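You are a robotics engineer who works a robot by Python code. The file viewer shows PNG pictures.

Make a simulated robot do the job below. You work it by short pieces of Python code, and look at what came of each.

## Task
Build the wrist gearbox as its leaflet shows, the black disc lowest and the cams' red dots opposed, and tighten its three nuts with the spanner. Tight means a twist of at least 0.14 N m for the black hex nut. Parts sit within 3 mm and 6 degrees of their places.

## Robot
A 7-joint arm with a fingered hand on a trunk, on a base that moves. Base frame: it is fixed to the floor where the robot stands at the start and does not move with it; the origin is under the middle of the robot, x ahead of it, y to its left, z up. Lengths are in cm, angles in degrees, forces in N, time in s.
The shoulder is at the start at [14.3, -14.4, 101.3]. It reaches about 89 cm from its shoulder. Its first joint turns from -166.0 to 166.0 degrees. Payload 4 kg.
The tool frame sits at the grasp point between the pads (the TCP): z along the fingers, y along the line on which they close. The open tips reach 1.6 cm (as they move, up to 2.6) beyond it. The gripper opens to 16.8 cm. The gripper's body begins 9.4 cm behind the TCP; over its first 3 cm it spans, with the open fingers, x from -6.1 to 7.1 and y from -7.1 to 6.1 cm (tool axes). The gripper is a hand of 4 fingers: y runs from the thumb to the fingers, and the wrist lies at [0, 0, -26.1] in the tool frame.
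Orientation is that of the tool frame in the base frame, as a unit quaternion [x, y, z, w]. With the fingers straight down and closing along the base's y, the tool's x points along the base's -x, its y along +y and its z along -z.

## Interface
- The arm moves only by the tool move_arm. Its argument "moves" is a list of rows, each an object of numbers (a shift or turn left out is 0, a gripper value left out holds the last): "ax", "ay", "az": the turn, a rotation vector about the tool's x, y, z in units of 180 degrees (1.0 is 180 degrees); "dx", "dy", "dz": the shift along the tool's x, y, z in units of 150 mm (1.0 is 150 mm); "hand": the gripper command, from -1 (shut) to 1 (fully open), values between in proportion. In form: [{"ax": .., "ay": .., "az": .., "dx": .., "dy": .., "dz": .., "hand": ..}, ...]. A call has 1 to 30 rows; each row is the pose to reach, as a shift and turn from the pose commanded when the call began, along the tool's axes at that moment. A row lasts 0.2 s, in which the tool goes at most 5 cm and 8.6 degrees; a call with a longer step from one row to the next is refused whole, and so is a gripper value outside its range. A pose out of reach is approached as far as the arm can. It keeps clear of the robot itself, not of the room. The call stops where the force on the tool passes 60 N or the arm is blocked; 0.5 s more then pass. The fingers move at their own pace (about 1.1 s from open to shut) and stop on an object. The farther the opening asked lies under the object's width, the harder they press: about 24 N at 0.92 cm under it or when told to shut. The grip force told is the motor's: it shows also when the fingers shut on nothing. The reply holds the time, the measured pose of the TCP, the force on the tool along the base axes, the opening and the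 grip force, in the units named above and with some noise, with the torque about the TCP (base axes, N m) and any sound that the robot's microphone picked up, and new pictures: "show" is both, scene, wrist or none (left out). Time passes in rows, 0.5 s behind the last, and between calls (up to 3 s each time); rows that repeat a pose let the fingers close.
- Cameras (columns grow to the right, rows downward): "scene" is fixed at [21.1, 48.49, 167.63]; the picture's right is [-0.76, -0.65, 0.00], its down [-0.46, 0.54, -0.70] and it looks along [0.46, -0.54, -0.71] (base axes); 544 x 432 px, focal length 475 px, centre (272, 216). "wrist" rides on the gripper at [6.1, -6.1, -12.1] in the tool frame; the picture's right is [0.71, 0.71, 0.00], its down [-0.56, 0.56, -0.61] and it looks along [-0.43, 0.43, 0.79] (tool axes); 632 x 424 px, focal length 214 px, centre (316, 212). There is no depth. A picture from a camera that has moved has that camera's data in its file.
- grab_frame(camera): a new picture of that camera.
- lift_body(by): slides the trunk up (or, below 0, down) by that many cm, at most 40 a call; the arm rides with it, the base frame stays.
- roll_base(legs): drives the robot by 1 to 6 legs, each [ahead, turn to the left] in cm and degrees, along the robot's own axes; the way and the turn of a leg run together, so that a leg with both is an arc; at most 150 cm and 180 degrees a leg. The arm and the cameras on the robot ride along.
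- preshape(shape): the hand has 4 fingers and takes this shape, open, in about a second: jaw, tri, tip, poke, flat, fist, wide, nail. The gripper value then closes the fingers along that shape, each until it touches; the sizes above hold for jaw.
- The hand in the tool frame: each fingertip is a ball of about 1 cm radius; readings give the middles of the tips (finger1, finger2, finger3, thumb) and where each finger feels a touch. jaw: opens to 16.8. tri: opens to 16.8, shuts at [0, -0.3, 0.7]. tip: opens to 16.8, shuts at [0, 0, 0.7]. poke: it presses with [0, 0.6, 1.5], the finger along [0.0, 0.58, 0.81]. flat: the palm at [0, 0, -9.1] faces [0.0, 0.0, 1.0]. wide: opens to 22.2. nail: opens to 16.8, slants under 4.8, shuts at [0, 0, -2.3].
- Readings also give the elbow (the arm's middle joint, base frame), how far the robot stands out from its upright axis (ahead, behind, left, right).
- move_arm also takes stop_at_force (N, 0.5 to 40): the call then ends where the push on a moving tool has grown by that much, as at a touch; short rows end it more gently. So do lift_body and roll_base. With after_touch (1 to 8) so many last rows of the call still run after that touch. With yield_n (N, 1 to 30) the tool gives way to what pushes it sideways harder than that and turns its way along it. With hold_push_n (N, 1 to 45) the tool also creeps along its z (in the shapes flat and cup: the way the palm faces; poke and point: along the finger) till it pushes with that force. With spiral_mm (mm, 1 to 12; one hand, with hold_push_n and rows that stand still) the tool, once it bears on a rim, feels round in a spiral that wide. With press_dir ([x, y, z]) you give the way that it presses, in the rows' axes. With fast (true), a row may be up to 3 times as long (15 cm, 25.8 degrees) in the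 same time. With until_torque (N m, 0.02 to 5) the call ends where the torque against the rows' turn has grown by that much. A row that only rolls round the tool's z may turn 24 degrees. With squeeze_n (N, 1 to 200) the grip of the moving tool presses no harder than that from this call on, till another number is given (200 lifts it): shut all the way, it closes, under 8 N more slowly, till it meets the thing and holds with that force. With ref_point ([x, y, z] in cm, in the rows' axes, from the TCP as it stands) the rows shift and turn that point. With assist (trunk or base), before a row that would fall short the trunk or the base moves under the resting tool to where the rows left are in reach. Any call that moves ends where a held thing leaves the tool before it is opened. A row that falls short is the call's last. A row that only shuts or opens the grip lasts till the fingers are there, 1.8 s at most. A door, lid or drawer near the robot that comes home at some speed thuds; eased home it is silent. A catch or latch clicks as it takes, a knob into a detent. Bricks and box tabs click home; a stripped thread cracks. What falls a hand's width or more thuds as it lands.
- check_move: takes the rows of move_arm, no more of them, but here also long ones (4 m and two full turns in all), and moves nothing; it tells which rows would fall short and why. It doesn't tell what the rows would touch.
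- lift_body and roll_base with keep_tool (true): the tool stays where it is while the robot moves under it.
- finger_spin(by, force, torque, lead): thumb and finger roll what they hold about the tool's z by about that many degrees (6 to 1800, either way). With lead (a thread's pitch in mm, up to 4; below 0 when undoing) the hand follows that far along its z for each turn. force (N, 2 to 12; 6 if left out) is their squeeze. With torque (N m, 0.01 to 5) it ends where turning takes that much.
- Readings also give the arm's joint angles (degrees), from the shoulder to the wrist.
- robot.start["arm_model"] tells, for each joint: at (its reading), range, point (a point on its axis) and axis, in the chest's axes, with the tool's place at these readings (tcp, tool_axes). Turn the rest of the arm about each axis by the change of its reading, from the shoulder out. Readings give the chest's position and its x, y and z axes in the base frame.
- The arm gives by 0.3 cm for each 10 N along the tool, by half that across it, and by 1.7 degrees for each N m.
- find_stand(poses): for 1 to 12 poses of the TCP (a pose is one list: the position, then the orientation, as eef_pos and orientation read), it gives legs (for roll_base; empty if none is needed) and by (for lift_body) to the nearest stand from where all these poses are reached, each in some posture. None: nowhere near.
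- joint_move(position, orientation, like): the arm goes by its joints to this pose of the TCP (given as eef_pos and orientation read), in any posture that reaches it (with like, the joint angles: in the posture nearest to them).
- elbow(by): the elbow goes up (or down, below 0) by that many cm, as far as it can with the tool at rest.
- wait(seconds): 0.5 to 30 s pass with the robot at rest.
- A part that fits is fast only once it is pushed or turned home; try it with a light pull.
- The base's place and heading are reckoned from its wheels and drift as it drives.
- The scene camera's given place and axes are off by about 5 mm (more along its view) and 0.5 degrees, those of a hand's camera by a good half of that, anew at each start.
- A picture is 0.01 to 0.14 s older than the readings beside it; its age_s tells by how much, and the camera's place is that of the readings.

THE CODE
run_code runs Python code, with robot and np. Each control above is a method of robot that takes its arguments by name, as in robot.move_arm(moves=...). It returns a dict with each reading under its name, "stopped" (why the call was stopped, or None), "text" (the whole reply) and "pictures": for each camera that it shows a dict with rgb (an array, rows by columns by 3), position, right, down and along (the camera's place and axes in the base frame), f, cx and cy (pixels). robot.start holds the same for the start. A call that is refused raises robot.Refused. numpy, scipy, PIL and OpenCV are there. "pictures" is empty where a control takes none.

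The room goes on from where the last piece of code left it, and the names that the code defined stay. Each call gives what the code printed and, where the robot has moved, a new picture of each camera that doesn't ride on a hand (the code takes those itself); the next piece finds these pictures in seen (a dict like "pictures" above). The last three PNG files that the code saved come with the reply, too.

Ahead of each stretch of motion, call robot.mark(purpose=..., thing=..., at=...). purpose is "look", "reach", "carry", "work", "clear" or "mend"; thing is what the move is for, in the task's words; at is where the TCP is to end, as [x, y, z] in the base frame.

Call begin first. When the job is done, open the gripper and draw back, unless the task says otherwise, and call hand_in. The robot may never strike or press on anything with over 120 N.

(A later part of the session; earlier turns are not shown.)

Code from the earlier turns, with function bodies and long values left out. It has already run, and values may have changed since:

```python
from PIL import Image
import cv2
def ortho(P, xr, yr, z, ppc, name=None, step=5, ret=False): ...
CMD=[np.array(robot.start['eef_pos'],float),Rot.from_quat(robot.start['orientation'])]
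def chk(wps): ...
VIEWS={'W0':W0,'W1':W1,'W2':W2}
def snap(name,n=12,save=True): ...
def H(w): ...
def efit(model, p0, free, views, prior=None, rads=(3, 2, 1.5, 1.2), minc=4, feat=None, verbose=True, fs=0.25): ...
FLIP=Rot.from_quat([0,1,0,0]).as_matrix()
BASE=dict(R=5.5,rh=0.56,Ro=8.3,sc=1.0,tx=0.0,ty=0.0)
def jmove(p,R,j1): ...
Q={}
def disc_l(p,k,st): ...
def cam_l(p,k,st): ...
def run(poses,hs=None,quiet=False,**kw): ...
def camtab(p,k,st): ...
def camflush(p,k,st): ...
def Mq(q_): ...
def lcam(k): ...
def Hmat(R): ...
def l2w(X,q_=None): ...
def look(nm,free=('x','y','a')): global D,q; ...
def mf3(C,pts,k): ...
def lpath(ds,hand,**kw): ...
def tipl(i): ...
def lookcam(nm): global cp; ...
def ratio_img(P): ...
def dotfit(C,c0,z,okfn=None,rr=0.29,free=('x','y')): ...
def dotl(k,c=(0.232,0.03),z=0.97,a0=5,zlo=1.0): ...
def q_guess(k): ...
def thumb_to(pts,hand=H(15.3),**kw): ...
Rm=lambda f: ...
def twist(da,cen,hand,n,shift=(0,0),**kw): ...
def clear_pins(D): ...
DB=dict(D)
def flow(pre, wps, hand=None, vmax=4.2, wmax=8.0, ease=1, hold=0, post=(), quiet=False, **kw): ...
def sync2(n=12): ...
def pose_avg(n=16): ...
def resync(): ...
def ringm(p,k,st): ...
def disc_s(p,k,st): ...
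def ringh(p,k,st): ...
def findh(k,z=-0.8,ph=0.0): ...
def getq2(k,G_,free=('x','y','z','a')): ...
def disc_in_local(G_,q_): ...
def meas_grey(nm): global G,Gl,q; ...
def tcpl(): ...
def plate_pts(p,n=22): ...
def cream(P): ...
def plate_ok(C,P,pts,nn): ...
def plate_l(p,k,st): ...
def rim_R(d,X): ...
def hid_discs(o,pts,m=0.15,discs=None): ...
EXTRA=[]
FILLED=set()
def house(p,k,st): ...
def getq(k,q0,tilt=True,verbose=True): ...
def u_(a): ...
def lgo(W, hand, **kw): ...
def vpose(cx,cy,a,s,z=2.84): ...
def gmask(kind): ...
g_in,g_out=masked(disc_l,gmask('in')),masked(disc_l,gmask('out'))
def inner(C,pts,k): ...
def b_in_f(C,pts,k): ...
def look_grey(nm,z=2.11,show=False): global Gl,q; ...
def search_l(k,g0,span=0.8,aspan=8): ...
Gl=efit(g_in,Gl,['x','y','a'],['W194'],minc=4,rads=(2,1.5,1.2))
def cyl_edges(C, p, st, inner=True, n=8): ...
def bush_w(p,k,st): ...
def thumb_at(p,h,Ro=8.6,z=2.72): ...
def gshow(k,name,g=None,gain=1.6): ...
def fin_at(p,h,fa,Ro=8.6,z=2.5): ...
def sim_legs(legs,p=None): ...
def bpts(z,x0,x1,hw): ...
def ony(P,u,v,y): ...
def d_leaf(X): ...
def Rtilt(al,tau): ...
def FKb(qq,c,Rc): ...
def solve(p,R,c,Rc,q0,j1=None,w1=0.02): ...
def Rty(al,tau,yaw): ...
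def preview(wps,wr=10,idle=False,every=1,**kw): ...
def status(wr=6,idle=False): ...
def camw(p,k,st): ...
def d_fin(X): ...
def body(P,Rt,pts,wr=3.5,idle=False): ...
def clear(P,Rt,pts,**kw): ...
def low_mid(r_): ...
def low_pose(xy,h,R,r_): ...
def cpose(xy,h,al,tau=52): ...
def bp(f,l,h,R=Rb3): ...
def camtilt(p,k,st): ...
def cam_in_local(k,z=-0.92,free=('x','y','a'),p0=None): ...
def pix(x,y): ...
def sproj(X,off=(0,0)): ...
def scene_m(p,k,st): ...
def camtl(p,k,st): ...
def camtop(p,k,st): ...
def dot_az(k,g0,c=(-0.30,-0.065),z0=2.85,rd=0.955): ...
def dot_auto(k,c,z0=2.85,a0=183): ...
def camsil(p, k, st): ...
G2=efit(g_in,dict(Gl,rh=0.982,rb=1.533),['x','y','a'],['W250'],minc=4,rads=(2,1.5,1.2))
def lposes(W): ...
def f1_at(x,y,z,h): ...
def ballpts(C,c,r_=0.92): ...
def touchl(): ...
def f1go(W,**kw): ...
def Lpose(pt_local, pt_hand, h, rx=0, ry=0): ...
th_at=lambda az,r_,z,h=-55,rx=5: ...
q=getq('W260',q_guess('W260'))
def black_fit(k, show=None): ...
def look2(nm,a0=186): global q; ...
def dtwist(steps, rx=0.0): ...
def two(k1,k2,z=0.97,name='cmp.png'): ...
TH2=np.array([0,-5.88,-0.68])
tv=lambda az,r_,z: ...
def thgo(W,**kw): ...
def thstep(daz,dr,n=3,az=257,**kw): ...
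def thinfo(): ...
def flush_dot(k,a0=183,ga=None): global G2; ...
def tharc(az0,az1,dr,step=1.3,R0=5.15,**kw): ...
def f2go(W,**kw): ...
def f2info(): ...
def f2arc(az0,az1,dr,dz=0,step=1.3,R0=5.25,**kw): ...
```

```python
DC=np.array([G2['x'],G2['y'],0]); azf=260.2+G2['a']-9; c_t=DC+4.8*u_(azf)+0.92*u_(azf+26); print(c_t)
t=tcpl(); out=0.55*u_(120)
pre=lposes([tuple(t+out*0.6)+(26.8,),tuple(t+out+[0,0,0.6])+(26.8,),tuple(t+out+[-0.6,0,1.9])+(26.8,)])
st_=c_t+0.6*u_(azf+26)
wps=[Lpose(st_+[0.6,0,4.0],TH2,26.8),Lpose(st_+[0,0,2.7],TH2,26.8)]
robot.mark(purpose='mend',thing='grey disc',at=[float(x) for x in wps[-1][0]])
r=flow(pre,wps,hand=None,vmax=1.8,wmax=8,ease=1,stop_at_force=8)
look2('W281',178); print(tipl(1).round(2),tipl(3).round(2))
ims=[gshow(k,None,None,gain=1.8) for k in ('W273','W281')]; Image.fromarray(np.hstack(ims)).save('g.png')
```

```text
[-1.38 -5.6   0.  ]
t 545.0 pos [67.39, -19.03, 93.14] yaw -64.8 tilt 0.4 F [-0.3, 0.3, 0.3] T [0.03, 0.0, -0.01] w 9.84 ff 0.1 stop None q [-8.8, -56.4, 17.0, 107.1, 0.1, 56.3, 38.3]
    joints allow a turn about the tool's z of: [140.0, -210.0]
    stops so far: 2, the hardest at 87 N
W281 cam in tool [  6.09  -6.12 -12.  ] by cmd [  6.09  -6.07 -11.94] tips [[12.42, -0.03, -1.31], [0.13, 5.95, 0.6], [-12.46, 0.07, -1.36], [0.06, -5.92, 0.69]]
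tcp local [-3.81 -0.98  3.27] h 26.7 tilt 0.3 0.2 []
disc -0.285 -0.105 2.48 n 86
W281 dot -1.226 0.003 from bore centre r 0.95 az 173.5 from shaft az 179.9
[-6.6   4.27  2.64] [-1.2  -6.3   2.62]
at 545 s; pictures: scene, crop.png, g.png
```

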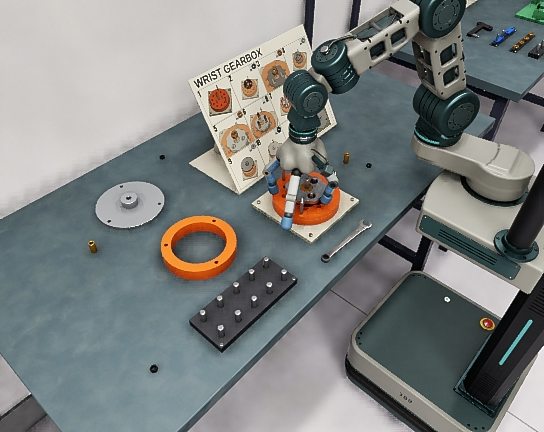

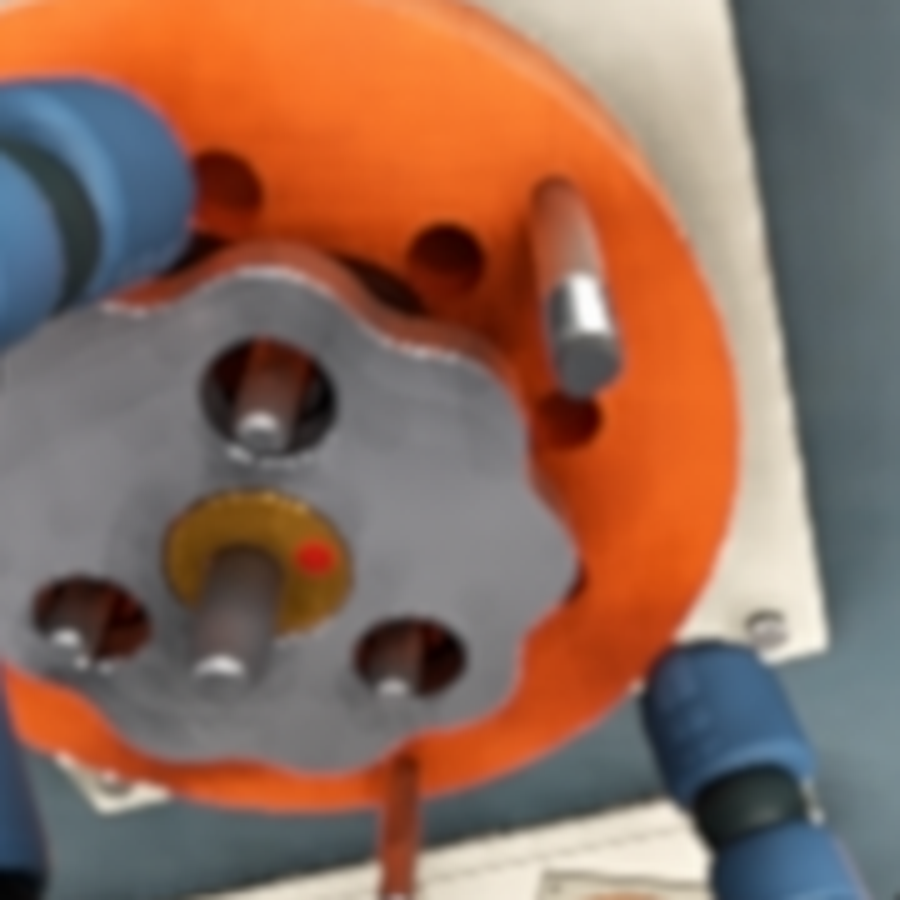

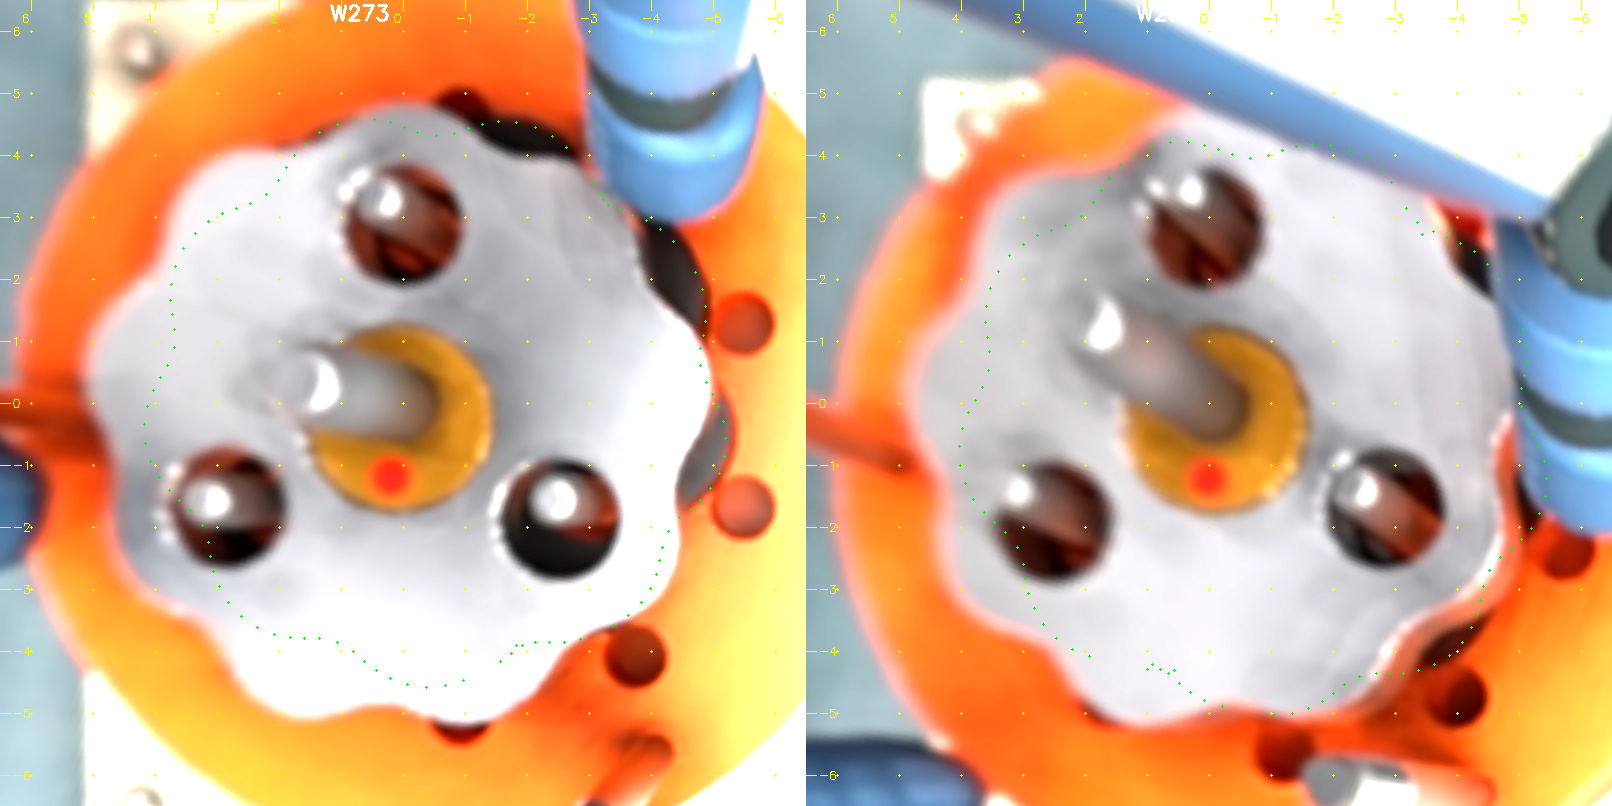

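```python
import inspect
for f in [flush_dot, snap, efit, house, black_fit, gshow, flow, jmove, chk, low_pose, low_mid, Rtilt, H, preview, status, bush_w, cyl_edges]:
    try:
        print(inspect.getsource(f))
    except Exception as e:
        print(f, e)
print(c_t, G2, DB, BASE, EXTRA, FILLED)
look2('W282',176)
print(tipl(3),tipl(1))
```

```text
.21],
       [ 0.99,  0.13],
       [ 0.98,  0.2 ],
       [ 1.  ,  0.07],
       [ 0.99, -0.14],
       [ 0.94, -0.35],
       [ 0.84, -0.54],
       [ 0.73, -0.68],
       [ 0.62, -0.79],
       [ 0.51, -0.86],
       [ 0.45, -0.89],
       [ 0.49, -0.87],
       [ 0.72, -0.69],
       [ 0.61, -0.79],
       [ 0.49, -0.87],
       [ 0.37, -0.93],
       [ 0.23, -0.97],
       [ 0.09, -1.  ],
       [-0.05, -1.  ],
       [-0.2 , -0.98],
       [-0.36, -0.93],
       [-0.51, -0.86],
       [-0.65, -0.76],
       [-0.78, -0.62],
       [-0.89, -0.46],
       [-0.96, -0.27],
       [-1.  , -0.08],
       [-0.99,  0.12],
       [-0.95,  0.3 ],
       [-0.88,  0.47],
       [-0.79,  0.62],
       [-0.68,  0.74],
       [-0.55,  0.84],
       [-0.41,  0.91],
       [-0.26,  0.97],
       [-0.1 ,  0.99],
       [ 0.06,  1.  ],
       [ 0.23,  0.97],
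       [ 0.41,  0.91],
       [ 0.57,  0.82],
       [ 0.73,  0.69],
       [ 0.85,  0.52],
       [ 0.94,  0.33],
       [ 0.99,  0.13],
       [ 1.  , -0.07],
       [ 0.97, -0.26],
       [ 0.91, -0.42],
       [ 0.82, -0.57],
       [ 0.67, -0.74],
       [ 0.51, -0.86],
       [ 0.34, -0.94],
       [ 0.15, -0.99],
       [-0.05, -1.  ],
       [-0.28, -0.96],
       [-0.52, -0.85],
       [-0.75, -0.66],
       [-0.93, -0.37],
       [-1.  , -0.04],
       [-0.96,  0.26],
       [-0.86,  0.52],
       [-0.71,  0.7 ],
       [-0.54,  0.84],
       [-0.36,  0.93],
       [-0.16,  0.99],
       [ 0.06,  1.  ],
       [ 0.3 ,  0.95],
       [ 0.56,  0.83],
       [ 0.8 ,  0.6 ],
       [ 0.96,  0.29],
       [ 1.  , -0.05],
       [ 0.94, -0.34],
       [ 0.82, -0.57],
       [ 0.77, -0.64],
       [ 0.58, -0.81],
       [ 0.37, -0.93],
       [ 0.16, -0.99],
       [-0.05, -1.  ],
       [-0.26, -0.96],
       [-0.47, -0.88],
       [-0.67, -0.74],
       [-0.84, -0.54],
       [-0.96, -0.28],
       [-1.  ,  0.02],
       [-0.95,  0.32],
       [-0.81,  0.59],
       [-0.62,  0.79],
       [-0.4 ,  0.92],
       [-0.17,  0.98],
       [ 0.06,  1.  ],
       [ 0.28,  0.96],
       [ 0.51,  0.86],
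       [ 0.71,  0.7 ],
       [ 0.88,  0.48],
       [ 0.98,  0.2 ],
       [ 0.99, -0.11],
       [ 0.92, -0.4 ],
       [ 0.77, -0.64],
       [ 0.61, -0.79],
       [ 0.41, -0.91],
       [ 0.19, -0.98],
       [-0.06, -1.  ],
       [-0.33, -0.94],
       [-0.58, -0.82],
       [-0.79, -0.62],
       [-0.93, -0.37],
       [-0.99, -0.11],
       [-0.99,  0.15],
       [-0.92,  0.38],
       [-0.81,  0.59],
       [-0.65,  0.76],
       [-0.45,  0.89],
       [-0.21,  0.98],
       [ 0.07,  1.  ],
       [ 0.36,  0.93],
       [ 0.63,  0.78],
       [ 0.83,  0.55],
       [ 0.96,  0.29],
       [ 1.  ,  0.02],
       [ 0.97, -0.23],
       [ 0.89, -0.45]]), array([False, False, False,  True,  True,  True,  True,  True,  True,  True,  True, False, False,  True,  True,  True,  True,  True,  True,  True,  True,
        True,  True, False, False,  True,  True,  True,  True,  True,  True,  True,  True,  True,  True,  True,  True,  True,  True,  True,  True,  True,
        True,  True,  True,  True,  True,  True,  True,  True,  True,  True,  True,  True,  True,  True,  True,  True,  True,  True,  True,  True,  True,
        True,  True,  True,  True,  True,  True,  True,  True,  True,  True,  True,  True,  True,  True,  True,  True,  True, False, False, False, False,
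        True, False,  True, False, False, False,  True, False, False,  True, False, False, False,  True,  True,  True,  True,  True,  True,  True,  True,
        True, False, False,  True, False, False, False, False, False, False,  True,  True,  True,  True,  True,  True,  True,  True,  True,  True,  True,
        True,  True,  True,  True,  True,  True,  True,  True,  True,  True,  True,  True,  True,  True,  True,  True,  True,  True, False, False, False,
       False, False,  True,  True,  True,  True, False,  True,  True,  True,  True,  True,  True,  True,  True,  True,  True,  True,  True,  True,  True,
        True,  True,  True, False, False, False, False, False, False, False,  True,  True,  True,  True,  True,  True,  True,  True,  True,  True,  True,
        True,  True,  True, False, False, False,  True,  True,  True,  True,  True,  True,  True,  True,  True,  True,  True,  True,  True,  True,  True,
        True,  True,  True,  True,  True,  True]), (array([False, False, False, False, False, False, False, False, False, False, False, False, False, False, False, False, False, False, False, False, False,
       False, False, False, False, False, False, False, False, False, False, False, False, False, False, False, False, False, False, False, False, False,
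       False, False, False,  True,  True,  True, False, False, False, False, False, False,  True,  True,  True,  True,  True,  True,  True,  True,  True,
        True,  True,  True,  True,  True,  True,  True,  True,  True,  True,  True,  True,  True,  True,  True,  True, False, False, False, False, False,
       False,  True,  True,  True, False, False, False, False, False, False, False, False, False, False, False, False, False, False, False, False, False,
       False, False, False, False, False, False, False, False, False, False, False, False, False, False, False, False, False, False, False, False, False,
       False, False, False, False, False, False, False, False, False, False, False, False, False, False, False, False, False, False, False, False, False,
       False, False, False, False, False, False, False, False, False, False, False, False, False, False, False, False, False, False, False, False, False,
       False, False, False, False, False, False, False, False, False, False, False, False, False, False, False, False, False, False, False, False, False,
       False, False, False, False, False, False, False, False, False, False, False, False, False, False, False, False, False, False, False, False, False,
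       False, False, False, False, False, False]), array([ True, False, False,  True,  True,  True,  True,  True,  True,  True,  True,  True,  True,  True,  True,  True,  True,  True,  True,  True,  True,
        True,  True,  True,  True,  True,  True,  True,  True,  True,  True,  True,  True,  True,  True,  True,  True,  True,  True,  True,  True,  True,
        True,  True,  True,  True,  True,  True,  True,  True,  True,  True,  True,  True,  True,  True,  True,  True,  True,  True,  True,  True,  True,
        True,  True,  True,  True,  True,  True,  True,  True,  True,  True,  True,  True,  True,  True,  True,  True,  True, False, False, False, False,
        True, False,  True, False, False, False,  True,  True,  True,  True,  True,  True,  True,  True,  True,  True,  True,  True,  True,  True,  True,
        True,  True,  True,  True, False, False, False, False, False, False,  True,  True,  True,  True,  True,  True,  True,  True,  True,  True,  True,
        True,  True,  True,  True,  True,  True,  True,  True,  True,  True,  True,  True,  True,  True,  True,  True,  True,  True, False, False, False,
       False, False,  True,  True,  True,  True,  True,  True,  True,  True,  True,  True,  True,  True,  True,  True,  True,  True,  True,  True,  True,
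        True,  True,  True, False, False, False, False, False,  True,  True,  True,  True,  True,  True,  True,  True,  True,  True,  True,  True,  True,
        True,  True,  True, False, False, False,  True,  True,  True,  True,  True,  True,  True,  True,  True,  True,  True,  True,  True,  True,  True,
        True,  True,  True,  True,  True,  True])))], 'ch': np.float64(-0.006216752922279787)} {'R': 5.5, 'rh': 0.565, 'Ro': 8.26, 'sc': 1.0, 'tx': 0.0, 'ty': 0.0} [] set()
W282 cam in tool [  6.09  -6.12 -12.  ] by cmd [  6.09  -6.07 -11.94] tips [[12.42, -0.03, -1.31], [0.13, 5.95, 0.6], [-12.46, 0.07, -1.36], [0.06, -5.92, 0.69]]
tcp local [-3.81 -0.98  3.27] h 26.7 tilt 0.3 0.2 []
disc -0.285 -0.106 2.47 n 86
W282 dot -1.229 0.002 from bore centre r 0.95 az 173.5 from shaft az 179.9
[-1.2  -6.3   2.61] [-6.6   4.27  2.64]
at 545 s; pictures: crop.png
```

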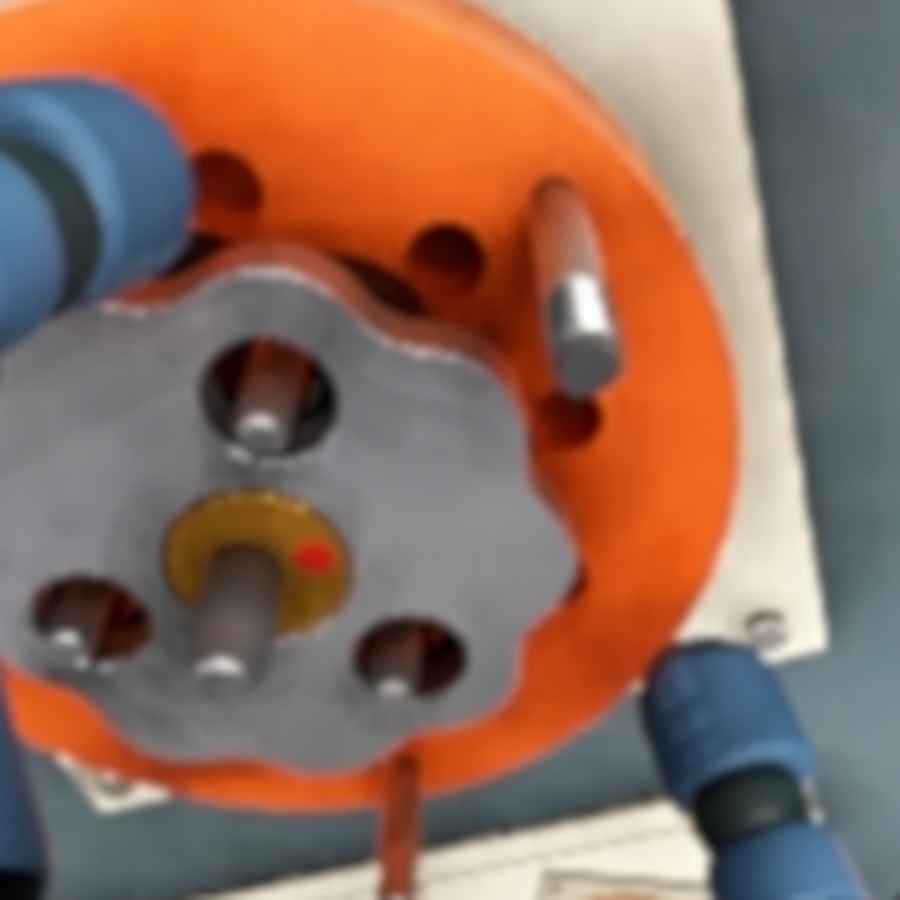

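```python
print(c_t, {k:round(float(v),3) for k,v in G2.items() if np.isscalar(v)}, {k:round(float(v),3) for k,v in DB.items() if np.isscalar(v)})
```

```text
[-1.38 -5.6   0.  ] {'e': 0.241, 'rp': 0.486, 'rc': 3.204, 'rh': 0.982, 'rb': 1.533, 'th': 0.97, 'sc': 0.957, 'ph': 20.221, 'tx': 0.0, 'ty': 0.0, 'x': -0.285, 'y': -0.106, 'z': 2.0, 'a': 2.473, 'z0': 1.03, 'ch': 0.0} {'e': 0.247, 'rp': 0.5, 'rc': 3.231, 'rh': 0.997, 'rb': 1.574, 'th': 0.8, 'sc': 0.957, 'ph': 0.0, 'tx': 0.0, 'ty': 0.0, 'x': 0.213, 'y': 0.061, 'z': 0.968, 'a': -0.983, 'ch': -0.006}
at 545 s; pictures: none, as the robot has not moved
```

```python
t=tipl(3); ud=u_(132)
robot.mark(purpose='work',thing='grey disc',at=list(map(float,CMD[0]+Hmat(CMD[1])@Mq(q)@(c_t+[0,0,2.05]+0.3*ud-t))))
pts=[c_t+[0.12,-0.5,2.3],c_t-0.25*ud+[0,0,2.05],c_t-0.1*ud+[0,0,2.05]]+[c_t+s*ud+[0,0,2.05] for s in (0,0.1,0.2,0.3,0.3)]
r=lpath([tuple(p-t) for p in pts],None)
look2('W283',176); print(tipl(3))
```

```text
t 546.9 pos [68.3, -18.92, 92.68] yaw -64.8 tilt 0.4 F [-1.0, -0.2, 0.2] T [0.0, 0.02, -0.05] w 9.88 ff 0.0 stop None q [-8.9, -55.1, 18.8, 105.5, 0.1, 56.1, 37.2]
    touch: [-, -, -, [-0.22, -5.4, 0.76]]
    joints allow a turn about the tool's z of: [140.0, -210.0]
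    stops so far: 2, the hardest at 87 N
   tips [[12.42, -0.03, -1.31], [0.13, 5.95, 0.6], [-12.46, 0.07, -1.36], [-0.02, -5.98, 0.78]]
W283 cam in tool [  6.3   -5.97 -12.02] by cmd [  6.08  -6.05 -12.06] tips [[12.42, -0.03, -1.31], [0.13, 5.95, 0.6], [-12.46, 0.07, -1.36], [-0.02, -5.98, 0.78]]
tcp local [-4.17 -0.1   2.88] h 26.8 tilt 0.2 0.3 [None, None, None, array([-1.54, -4.82,  2.14])]
disc -0.264 -0.051 2.51 n 83
W283 dot -1.202 0.039 from bore centre r 0.94 az 174.6 from shaft az 178.2
[-1.45 -5.43  2.12]
at 547 s; pictures: scene, crop.png
```

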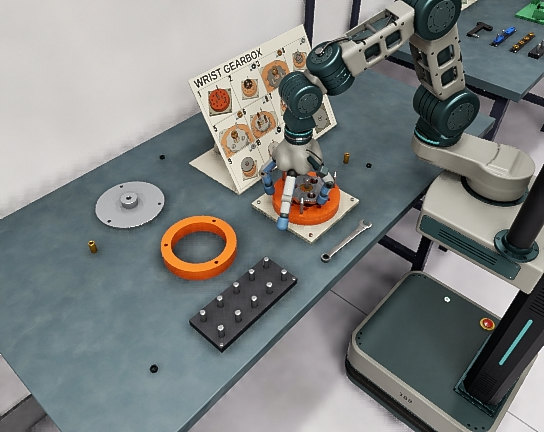

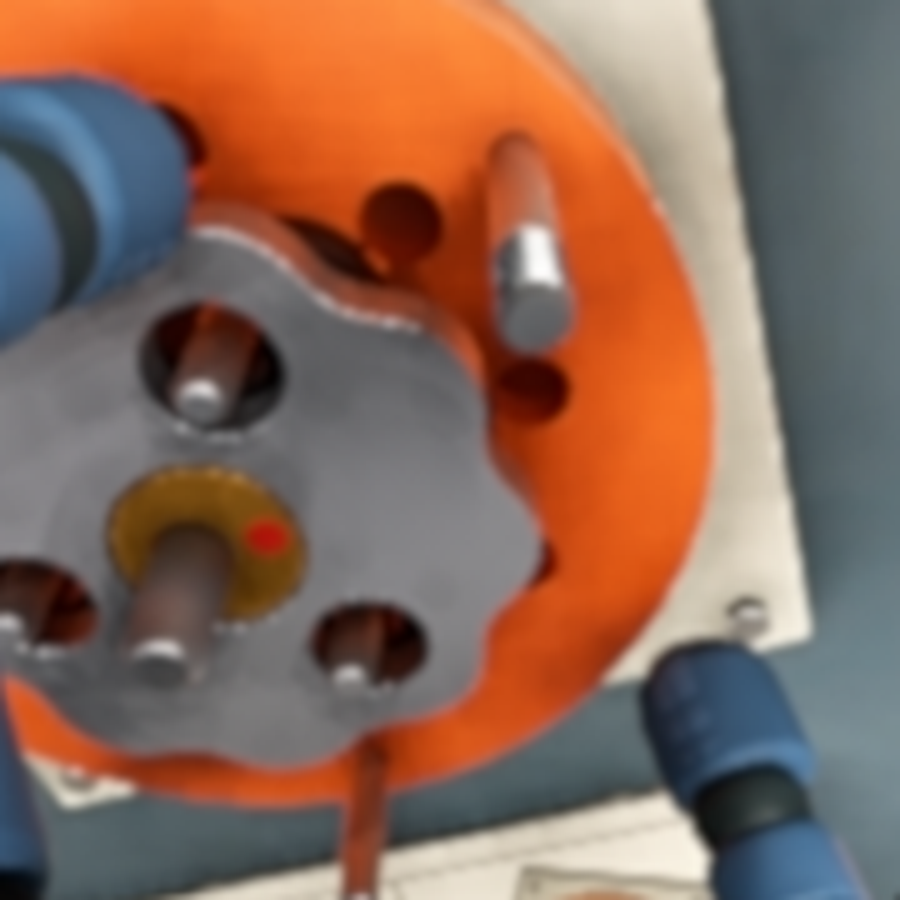

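```python
ud=u_(155)
r=lpath([tuple(s*ud) for s in (0.06,0.12,0.17,0.17)],None)
look2('W284',176); print(tipl(3))
```

```text
t 547.9 pos [68.41, -18.57, 92.66] yaw -64.7 tilt 0.7 F [-1.1, 0.1, 0.4] T [0.02, -0.01, -0.06] w 9.88 ff 0.0 stop None q [-9.2, -54.9, 19.1, 105.1, 0.0, 56.3, 37.3]
    touch: [-, -, -, [-0.2, -5.3, 0.65]]
    joints allow a turn about the tool's z of: [140.0, -210.0]
    stops so far: 2, the hardest at 87 N
   tips [[12.42, -0.03, -1.31], [0.13, 5.95, 0.6], [-12.46, 0.07, -1.36], [-0.02, -5.98, 0.78]]
W284 cam in tool [  6.17  -6.01 -11.99] by cmd [  6.13  -5.93 -12.02] tips [[12.42, -0.03, -1.31], [0.13, 5.95, 0.6], [-12.46, 0.07, -1.36], [-0.02, -5.98, 0.78]]
tcp local [-4.37 -0.04  2.81] h 26.7 tilt 0.5 0.3 [None, None, None, array([-1.81, -4.69,  2.21])]
disc -0.265 0.058 2.90 n 86
W284 dot -1.217 0.083 from bore centre r 0.95 az 178.5 from shaft az 176.1
[-1.66 -5.38  2.08]
at 548 s; pictures: scene, crop.png
```

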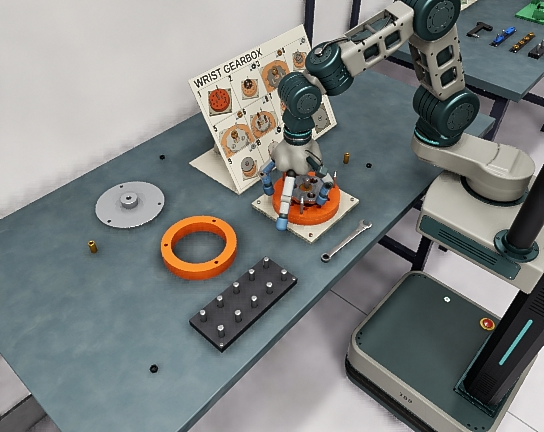

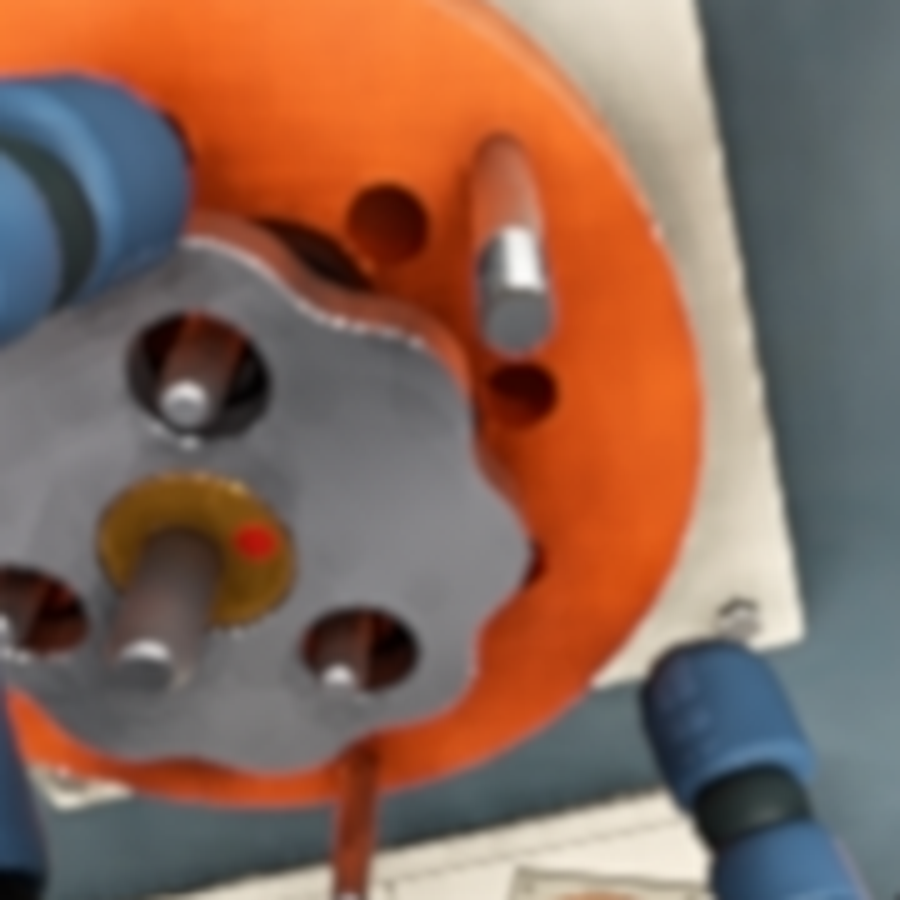

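```python
ud=u_(176)
r=lpath([tuple(s*ud) for s in (0.08,0.16,0.25,0.25)],None)
look2('W285',176); print(tipl(3))
```

```text
t 549.0 pos [68.37, -18.3, 92.7] yaw -64.9 tilt 0.7 F [-2.5, -0.3, 1.8] T [-0.05, 0.08, -0.05] w 9.96 ff 0.4 stop None q [-9.5, -54.6, 19.5, 104.6, -0.1, 56.5, 37.4]
    touch: [-, -, -, [-0.27, -5.51, 0.69]]
    joints allow a turn about the tool's z of: [140.0, -210.0]
    stops so far: 2, the hardest at 87 N
   tips [[12.42, -0.03, -1.31], [0.13, 5.95, 0.6], [-12.46, 0.07, -1.36], [-0.02, -5.98, 0.78]]
W285 cam in tool [  6.12  -6.05 -11.89] by cmd [  6.14  -5.98 -11.98] tips [[12.42, -0.03, -1.31], [0.13, 5.95, 0.6], [-12.46, 0.07, -1.36], [-0.02, -5.98, 0.78]]
tcp local [-4.61 -0.02  2.82] h 26.5 tilt 0.5 0.4 [None, None, None, array([-1.9 , -4.84,  2.18])]
disc -0.270 0.062 5.25 n 83
W285 dot -1.209 0.092 from bore centre r 0.94 az 178.2 from shaft az 175.6
[-1.91 -5.37  2.09]
at 549 s; pictures: scene, crop.png
```

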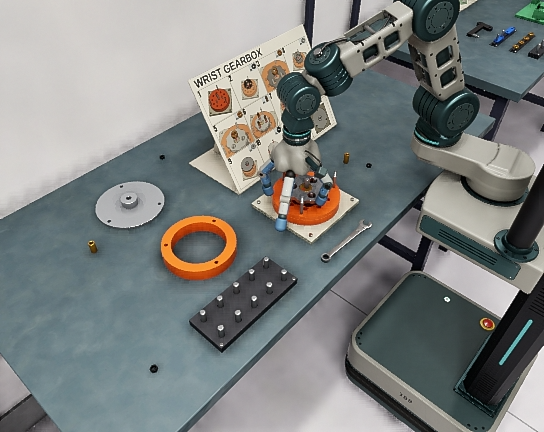

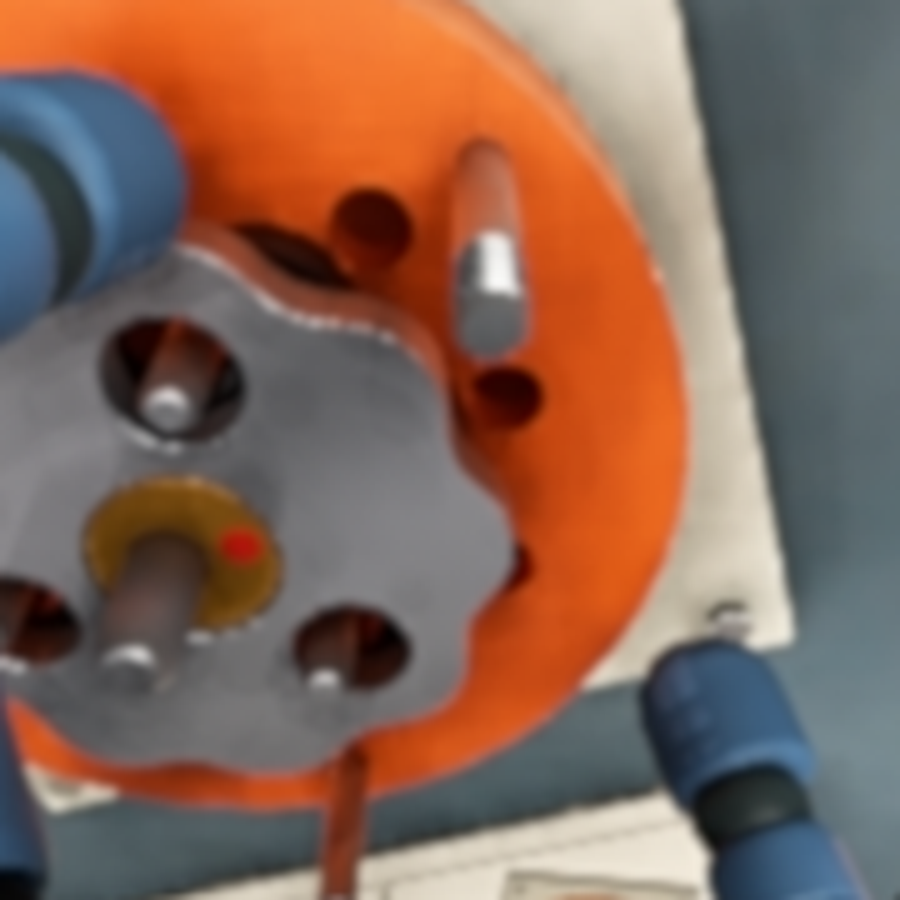

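```python
def gfit(k):
    best=None
    for a_ in (-6,-3,0,3,6):
        g_=efit(g_in,dict(Gl,x=-0.27,y=0,a=a_,rh=0.982,rb=1.533),['x','y','a'],[k],minc=4,rads=(2.5,2,1.5,1.2),verbose=False); n_=g_['_data'][0][3].sum()
        print(k,a_,round(g_['x'],3),round(g_['y'],3),round(g_['a'],2),n_)
        if best is None or n_>best[0]: best=(n_,g_)
    return best[1]
ims=[gshow(k,None,gfit(k)) for k in ('W282','W285')]
Image.fromarray(np.hstack(ims)).save('cmp.png')
```

```text
W282 -6 -0.195 -0.128 -8.49 39
W282 -3 -0.285 -0.106 2.47 86
W282 0 -0.285 -0.106 2.47 86
W282 3 -0.285 -0.106 2.47 86
W282 6 -0.285 -0.106 2.47 86
W285 -6 -0.152 0.049 -7.26 40
W285 -3 -0.294 0.063 -5.6 44
W285 0 -0.27 0.062 5.25 83
W285 3 -0.27 0.062 5.25 83
W285 6 -0.27 0.062 5.25 83
at 549 s; pictures: cmp.png
```

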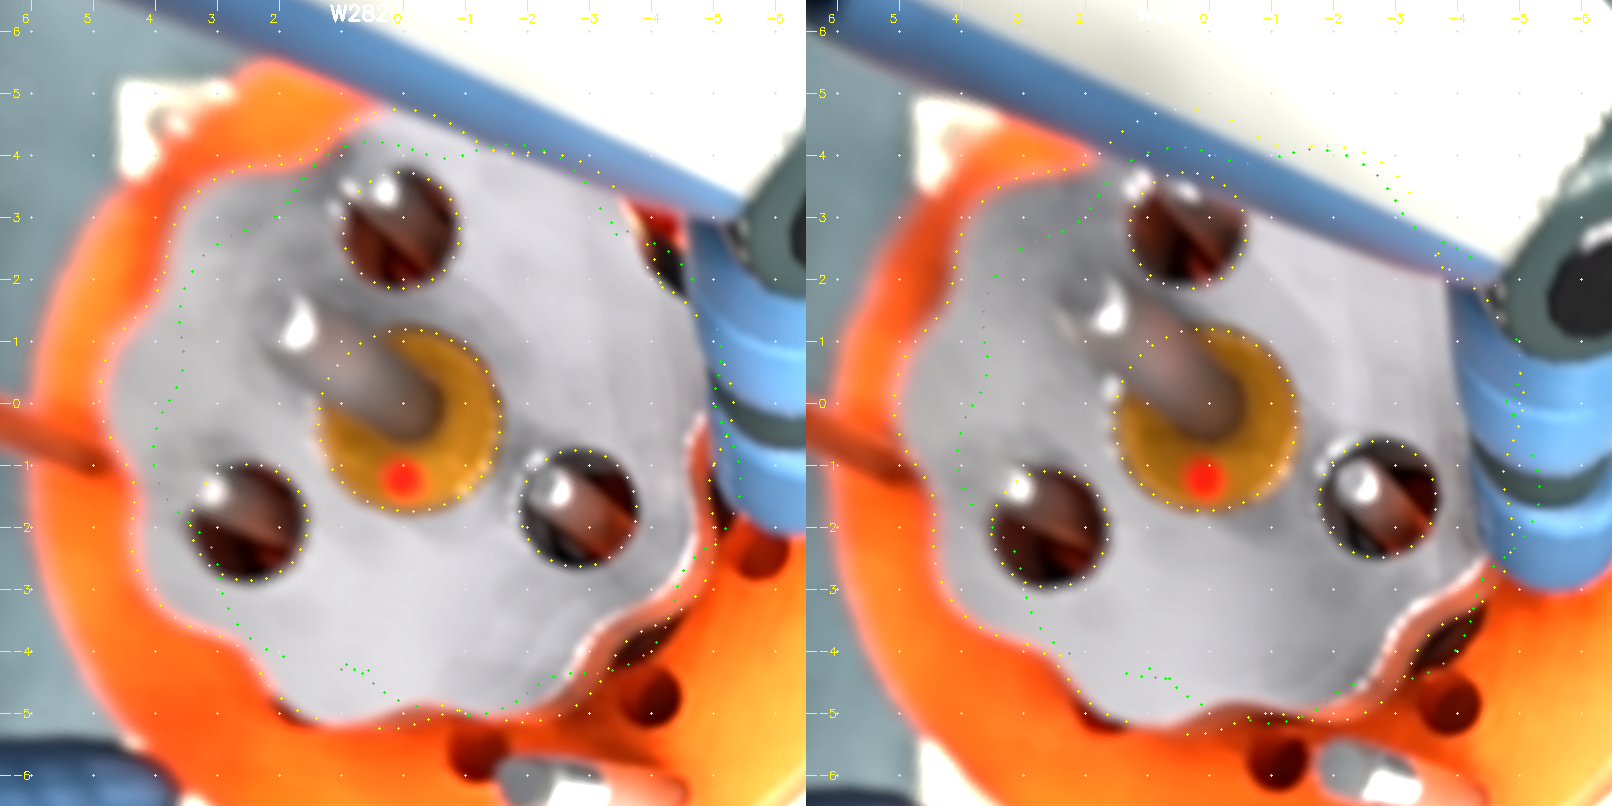

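```python
ks=[k for k in VIEWS if k.startswith('W') and k in Q and k[1:].isdigit() and int(k[1:])>=195]
print(len(ks),ks[0],ks[-1])
TAB={}
for k in ks:
    q_=Q[k]; rd=VIEWS[k]['rd']; c=np.array([q_['x'],q_['y'],q_['z']]); M=Mq(q_)
    tips=[M.T@(FLIP@np.array(t)-c) for t in rd['fingertips']]
    near=[i for i,t in enumerate(tips) if 5.0<np.hypot(t[0]+0.26,t[1])<6.6 and t[2]<3.0]
    if not near: continue
    best=None
    for a_ in (-8,-4,0,4,8):
        try:
            g_=efit(g_in,dict(Gl,x=-0.27,y=0,a=a_,rh=0.982,rb=1.533),['x','y','a'],[k],minc=4,rads=(2.5,2,1.5,1.2),verbose=False); n_=g_['_data'][0][3].sum()
            if best is None or n_>best[0]: best=(n_,g_)
        except Exception as e: pass
    if best is None: continue
    g=best[1]; s='%s disc %.2f %.2f %5.1f n%3d |'%(k,g['x'],g['y'],g['a'],best[0])
    for i in near:
        t=tips[i]-[g['x'],g['y'],0]; az=np.degrees(np.arctan2(t[1],t[0]))%360; tc=(rd.get('touch') or [None]*4)[i]
        s+=' f%d az %.1f (disc %.1f, lobe %+.1f) R %.2f z %.2f'%(i,az,az-g['a'],(az-g['a']+20)%40-20,np.hypot(t[0],t[1]),t[2])
        if tc is not None and not isinstance(tc,str):
            d=M.T@(FLIP@np.array(tc)-c)-tips[i]; s+=' T(d %.2f dir %+.0f dz %.2f)'%(np.hypot(d[0],d[1]),(np.degrees(np.arctan2(d[1],d[0]))-az)%360-180,d[2])
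    print(s,'F',rd['ft_force']); TAB[k]=(g['x'],g['y'],g['a'],tips)
```

```text
73 W195 W285
W195 disc -0.45 -0.08  -3.5 n 78 | f3 az 258.7 (disc 262.2, lobe -17.8) R 5.67 z 2.15 F [0.0, -0.6, -0.6]
W196 disc -0.35 0.03  -1.2 n 73 | f3 az 261.2 (disc 262.4, lobe -17.6) R 5.58 z 2.10 T(d 0.91 dir -6 dz -0.03) F [0.3, 0.4, -0.2]
W197 disc -0.32 0.01  -1.1 n 93 | f0 az 195.9 (disc 197.0, lobe -3.0) R 5.86 z 1.87 T(d 0.88 dir -3 dz 0.37) F [0.3, 1.0, -0.1]
W198 disc -0.32 0.01  -1.0 n 93 | f0 az 195.3 (disc 196.2, lobe -3.8) R 5.81 z 1.82 T(d 0.73 dir -8 dz 0.44) F [-0.3, 0.7, -0.7]
W199 disc -0.11 -0.08   2.1 n 94 | f0 az 193.6 (disc 191.5, lobe -8.5) R 5.71 z 1.93 T(d 0.76 dir -16 dz 0.29) F [-0.1, 0.6, -0.3]
W200 disc -0.13 -0.05   1.9 n 79 | f3 az 302.6 (disc 300.6, lobe -19.4) R 5.95 z 2.12 F [0.1, -0.4, -0.6]
W201 disc -0.12 -0.04   1.9 n 78 | f3 az 297.4 (disc 295.4, lobe +15.4) R 5.45 z 2.25 T(d 0.52 dir +27 dz -0.04) F [-0.4, -0.3, 0.5]
W202 disc -0.19 -0.01   1.1 n 71 | f3 az 297.7 (disc 296.6, lobe +16.6) R 5.55 z 2.08 T(d 0.63 dir +17 dz -0.05) F [-0.5, -0.5, 1.7]
W203 disc -0.47 -0.12   2.8 n 68 | f3 az 300.7 (disc 297.9, lobe +17.9) R 5.34 z 1.94 T(d 0.17 dir +55 dz -0.45) F [0.6, 0.2, 1.0]
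W204 disc -0.47 -0.12   2.8 n 68 | f3 az 300.7 (disc 297.9, lobe +17.9) R 5.34 z 1.94 T(d 0.17 dir +55 dz -0.45) F [0.6, 0.2, 1.0]
W205 disc -0.47 -0.17   2.8 n 81 | f0 az 184.5 (disc 181.7, lobe -18.3) R 5.94 z 1.61 F [0.0, -0.3, 0.4]
W206 disc -0.40 -0.13   1.6 n 81 | f0 az 176.2 (disc 174.6, lobe +14.6) R 5.57 z 1.82 F [0.9, 0.4, 0.0]
W207 disc -0.31 -0.07   0.3 n 80 | f0 az 176.4 (disc 176.1, lobe +16.1) R 5.61 z 1.78 F [0.0, 0.1, -0.1]
W264 disc -0.30 -0.02   0.5 n 80 | f1 az 41.9 (disc 41.4, lobe +1.4) R 6.50 z 2.70 f3 az 259.4 (disc 258.8, lobe +18.8) R 5.99 z 2.85 F [-0.1, 0.8, 0.1]
W265 disc -0.28 0.02  -1.5 n 80 | f3 az 257.3 (disc 258.9, lobe +18.9) R 5.41 z 2.05 T(d 0.76 dir +6 dz -0.04) F [-1.4, -0.1, 1.0]
W266 disc -0.29 0.04  -3.9 n 85 | f3 az 255.0 (disc 258.9, lobe +18.9) R 5.26 z 2.09 T(d 0.53 dir +16 dz -0.05) F [-1.6, -0.5, 1.1]
W267 disc -0.26 0.05  -7.1 n 88 | f3 az 251.5 (disc 258.6, lobe +18.6) R 5.21 z 2.08 T(d 0.46 dir +13 dz -0.05) F [-1.7, -0.3, 0.1]
W268 disc -0.25 0.03  -3.2 n 79 | f3 az 255.5 (disc 258.7, lobe +18.7) R 5.17 z 1.99 T(d 0.45 dir -1 dz -0.00) F [-1.1, 1.2, 0.0]
W269 disc -0.22 0.05   0.4 n 88 | f3 az 262.4 (disc 262.0, lobe -18.0) R 5.38 z 2.05 T(d 0.60 dir -18 dz -0.05) F [-0.7, 0.9, 0.8]
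W270 disc -0.24 0.08  -5.3 n 78 | f3 az 252.1 (disc 257.4, lobe +17.4) R 5.20 z 2.19 T(d 0.41 dir +8 dz -0.04) F [-1.8, 0.5, 0.2]
W271 disc -0.27 0.07  -2.4 n 84 | f3 az 259.1 (disc 261.5, lobe -18.5) R 5.23 z 2.28 T(d 0.54 dir -26 dz -0.11) F [-0.3, 0.1, -0.3]
W272 disc -0.24 0.09  -2.2 n 87 | f3 az 260.8 (disc 263.0, lobe -17.0) R 5.28 z 2.09 T(d 0.59 dir -26 dz -0.02) F [-2.0, 0.9, 0.7]
W273 disc -0.22 0.09  -1.8 n 89 | f1 az 101.3 (disc 103.1, lobe -16.9) R 6.25 z 2.84 f3 az 311.8 (disc 313.6, lobe -6.4) R 6.02 z 2.88 F [-0.7, 0.1, 0.4]
W274 disc -0.27 0.03  -0.5 n 90 | f1 az 108.6 (disc 109.1, lobe -10.9) R 5.55 z 2.19 T(d 0.80 dir -16 dz 0.01) f3 az 303.8 (disc 304.4, lobe -15.6) R 6.57 z 2.07 F [0.3, -0.5, -0.2]
W275 disc -0.28 -0.04   1.1 n 86 | f1 az 107.4 (disc 106.3, lobe -13.7) R 5.28 z 1.98 T(d 0.69 dir -24 dz 0.10) F [1.6, 0.5, -1.1]
W276 disc -0.27 -0.06   5.8 n 87 | f1 az 107.5 (disc 101.7, lobe -18.3) R 5.29 z 2.23 F [1.7, -1.9, 2.5]
W277 disc -0.28 -0.06   6.0 n 86 | f1 az 108.2 (disc 102.2, lobe -17.8) R 5.26 z 2.22 T(d 0.73 dir -14 dz 0.03) F [0.5, 0.0, -0.6]
W278 disc -0.27 -0.06   5.5 n 85 | f1 az 103.1 (disc 97.6, lobe +17.6) R 5.21 z 2.11 T(d 0.67 dir +27 dz -0.01) F [-0.5, 0.6, -0.1]
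W279 disc -0.22 -0.07   4.2 n 82 | f1 az 98.9 (disc 94.7, lobe +14.7) R 5.26 z 2.00 T(d 0.60 dir +37 dz -0.06) F [0.6, 0.5, 0.8]
W280 disc -0.24 -0.07   3.0 n 85 | f1 az 96.1 (disc 93.1, lobe +13.1) R 5.13 z 2.06 T(d 0.43 dir +11 dz -0.07) F [1.0, 0.6, 1.0]
W281 disc -0.28 -0.10   2.5 n 86 | f3 az 261.6 (disc 259.2, lobe +19.2) R 6.26 z 2.62 F [-0.3, 0.3, 0.3]
W282 disc -0.29 -0.11   2.5 n 86 | f3 az 261.6 (disc 259.2, lobe +19.2) R 6.26 z 2.61 F [-0.3, 0.3, 0.3]
W283 disc -0.26 -0.05   2.5 n 83 | f3 az 257.5 (disc 255.0, lobe +15.0) R 5.51 z 2.12 T(d 0.61 dir +20 dz 0.02) F [-1.0, -0.2, 0.2]
W284 disc -0.26 0.06   2.9 n 86 | f3 az 255.6 (disc 252.7, lobe +12.7) R 5.61 z 2.08 T(d 0.70 dir +26 dz 0.13) F [-1.1, 0.1, 0.4]
W285 disc -0.27 0.06   5.3 n 83 | f3 az 253.2 (disc 248.0, lobe +8.0) R 5.67 z 2.09 T(d 0.53 dir +15 dz 0.09) F [-2.5, -0.3, 1.8]
at 549 s; pictures: none, as the robot has not moved
```

```python
GC=np.array([-0.27,0.06,0])
robot.mark(purpose='mend',thing='grey disc',at=list(map(float,CMD[0]+Hmat(CMD[1])@Mq(q)@(GC+5.33*u_(260.5)+[0,0,2.05]-tipl(3)))))
r=thgo([(256,5.92,2.08),(261,5.85,2.05),(265,5.62,2.05),(264.7,5.42,2.05),(263.4,5.36,2.05),(262.1,5.33,2.05),(261.0,5.33,2.05),(261.0,5.33,2.05)])
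look2('W286',176); t=tipl(3)-[G2['x'],G2['y'],0]; print('az %.1f R %.2f z %.2f'%(np.degrees(np.arctan2(t[1],t[0]))%360,np.hypot(t[0],t[1]),t[2]))
```

```text
t 550.8 pos [68.54, -19.16, 92.63] yaw -64.9 tilt 0.6 F [-3.0, -0.3, 0.5] T [0.01, 0.05, -0.07] w 9.98 ff 0.1 stop None q [-8.6, -54.9, 18.6, 106.0, -0.1, 55.9, 36.8]
    touch: [-, -, -, [-0.16, -5.53, 0.69]]
    joints allow a turn about the tool's z of: [140.0, -210.0]
    stops so far: 2, the hardest at 87 N
   tips [[12.42, -0.03, -1.31], [0.13, 5.95, 0.6], [-12.46, 0.07, -1.36], [-0.02, -5.98, 0.78]]
W286 cam in tool [  6.2   -6.03 -11.97] by cmd [  6.15  -5.98 -12.03] tips [[12.42, -0.03, -1.31], [0.13, 5.95, 0.6], [-12.46, 0.07, -1.36], [-0.02, -5.98, 0.78]]
tcp local [-3.77  0.16  2.79] h 26.6 tilt 0.4 0.2 [None, None, None, array([-1.15, -4.72,  2.14])]
disc -0.268 0.094 5.78 n 82
W286 dot -1.202 0.137 from bore centre r 0.93 az 177.4 from shaft az 173.5
az 261.3 R 5.34 z 2.06
at 551 s; pictures: scene, crop.png
```

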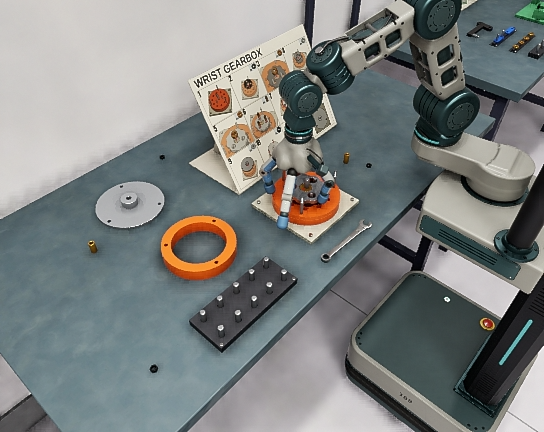

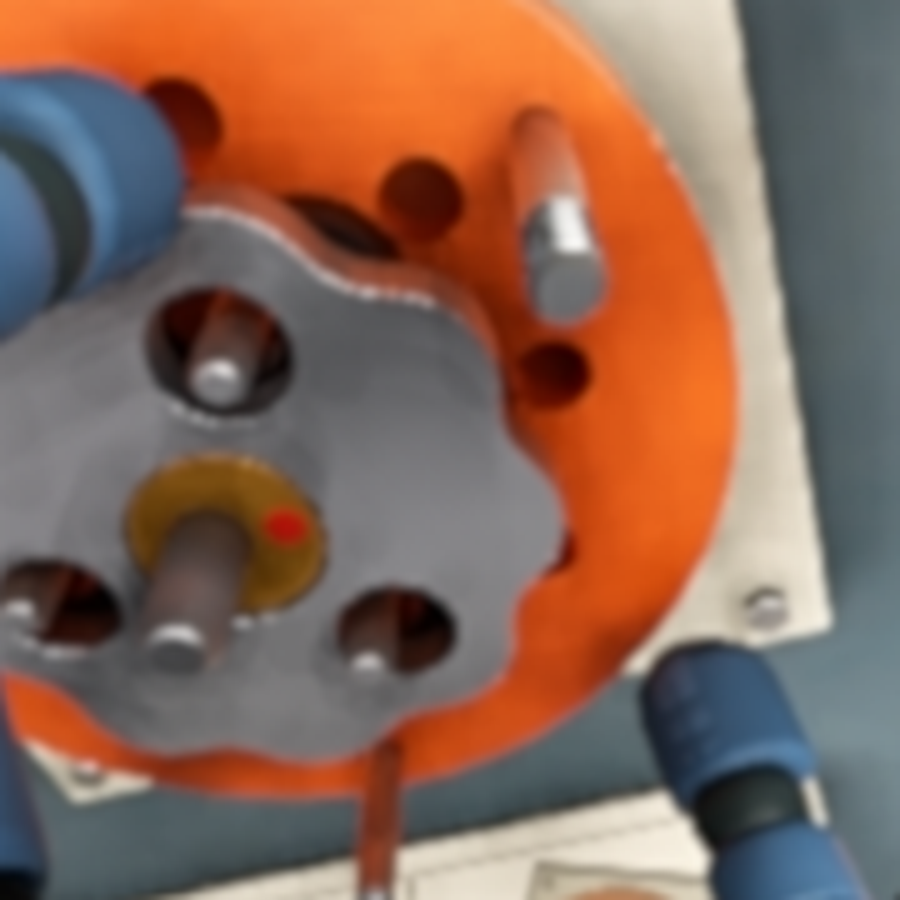

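```python
def bshow(k,z=0.97,gain=2.2,ppc=90,xr=(-6.3,0.7),yr=(-6.3,0.7)):
    C=lcam(k); a_=ortho(C,xr,yr,z,ppc,None,step=1); a_=np.clip(255*(a_/255.)**0.6*1.15,0,255).astype(np.uint8).copy()
    def put(pts,col):
        v=pts-C['position']; X=C['position']+v*((z-C['position'][2])/v[:,2])[:,None]
        for x,y,_ in X: cv2.circle(a_,(int((yr[1]-y)*ppc),int((xr[1]-x)*ppc)),1,col,-1)
    put(disc_l(dict(DB,ch=0.0),k,None)[1],(0,255,0))
    cv2.putText(a_,k,(330,40),0,0.7,(255,255,255),2); return a_
Image.fromarray(np.vstack([np.hstack([bshow('W282'),bshow('W284')]),np.hstack([bshow('W285'),bshow('W286')])])).save('cmp.png')
```

```text
at 551 s; pictures: cmp.png
```

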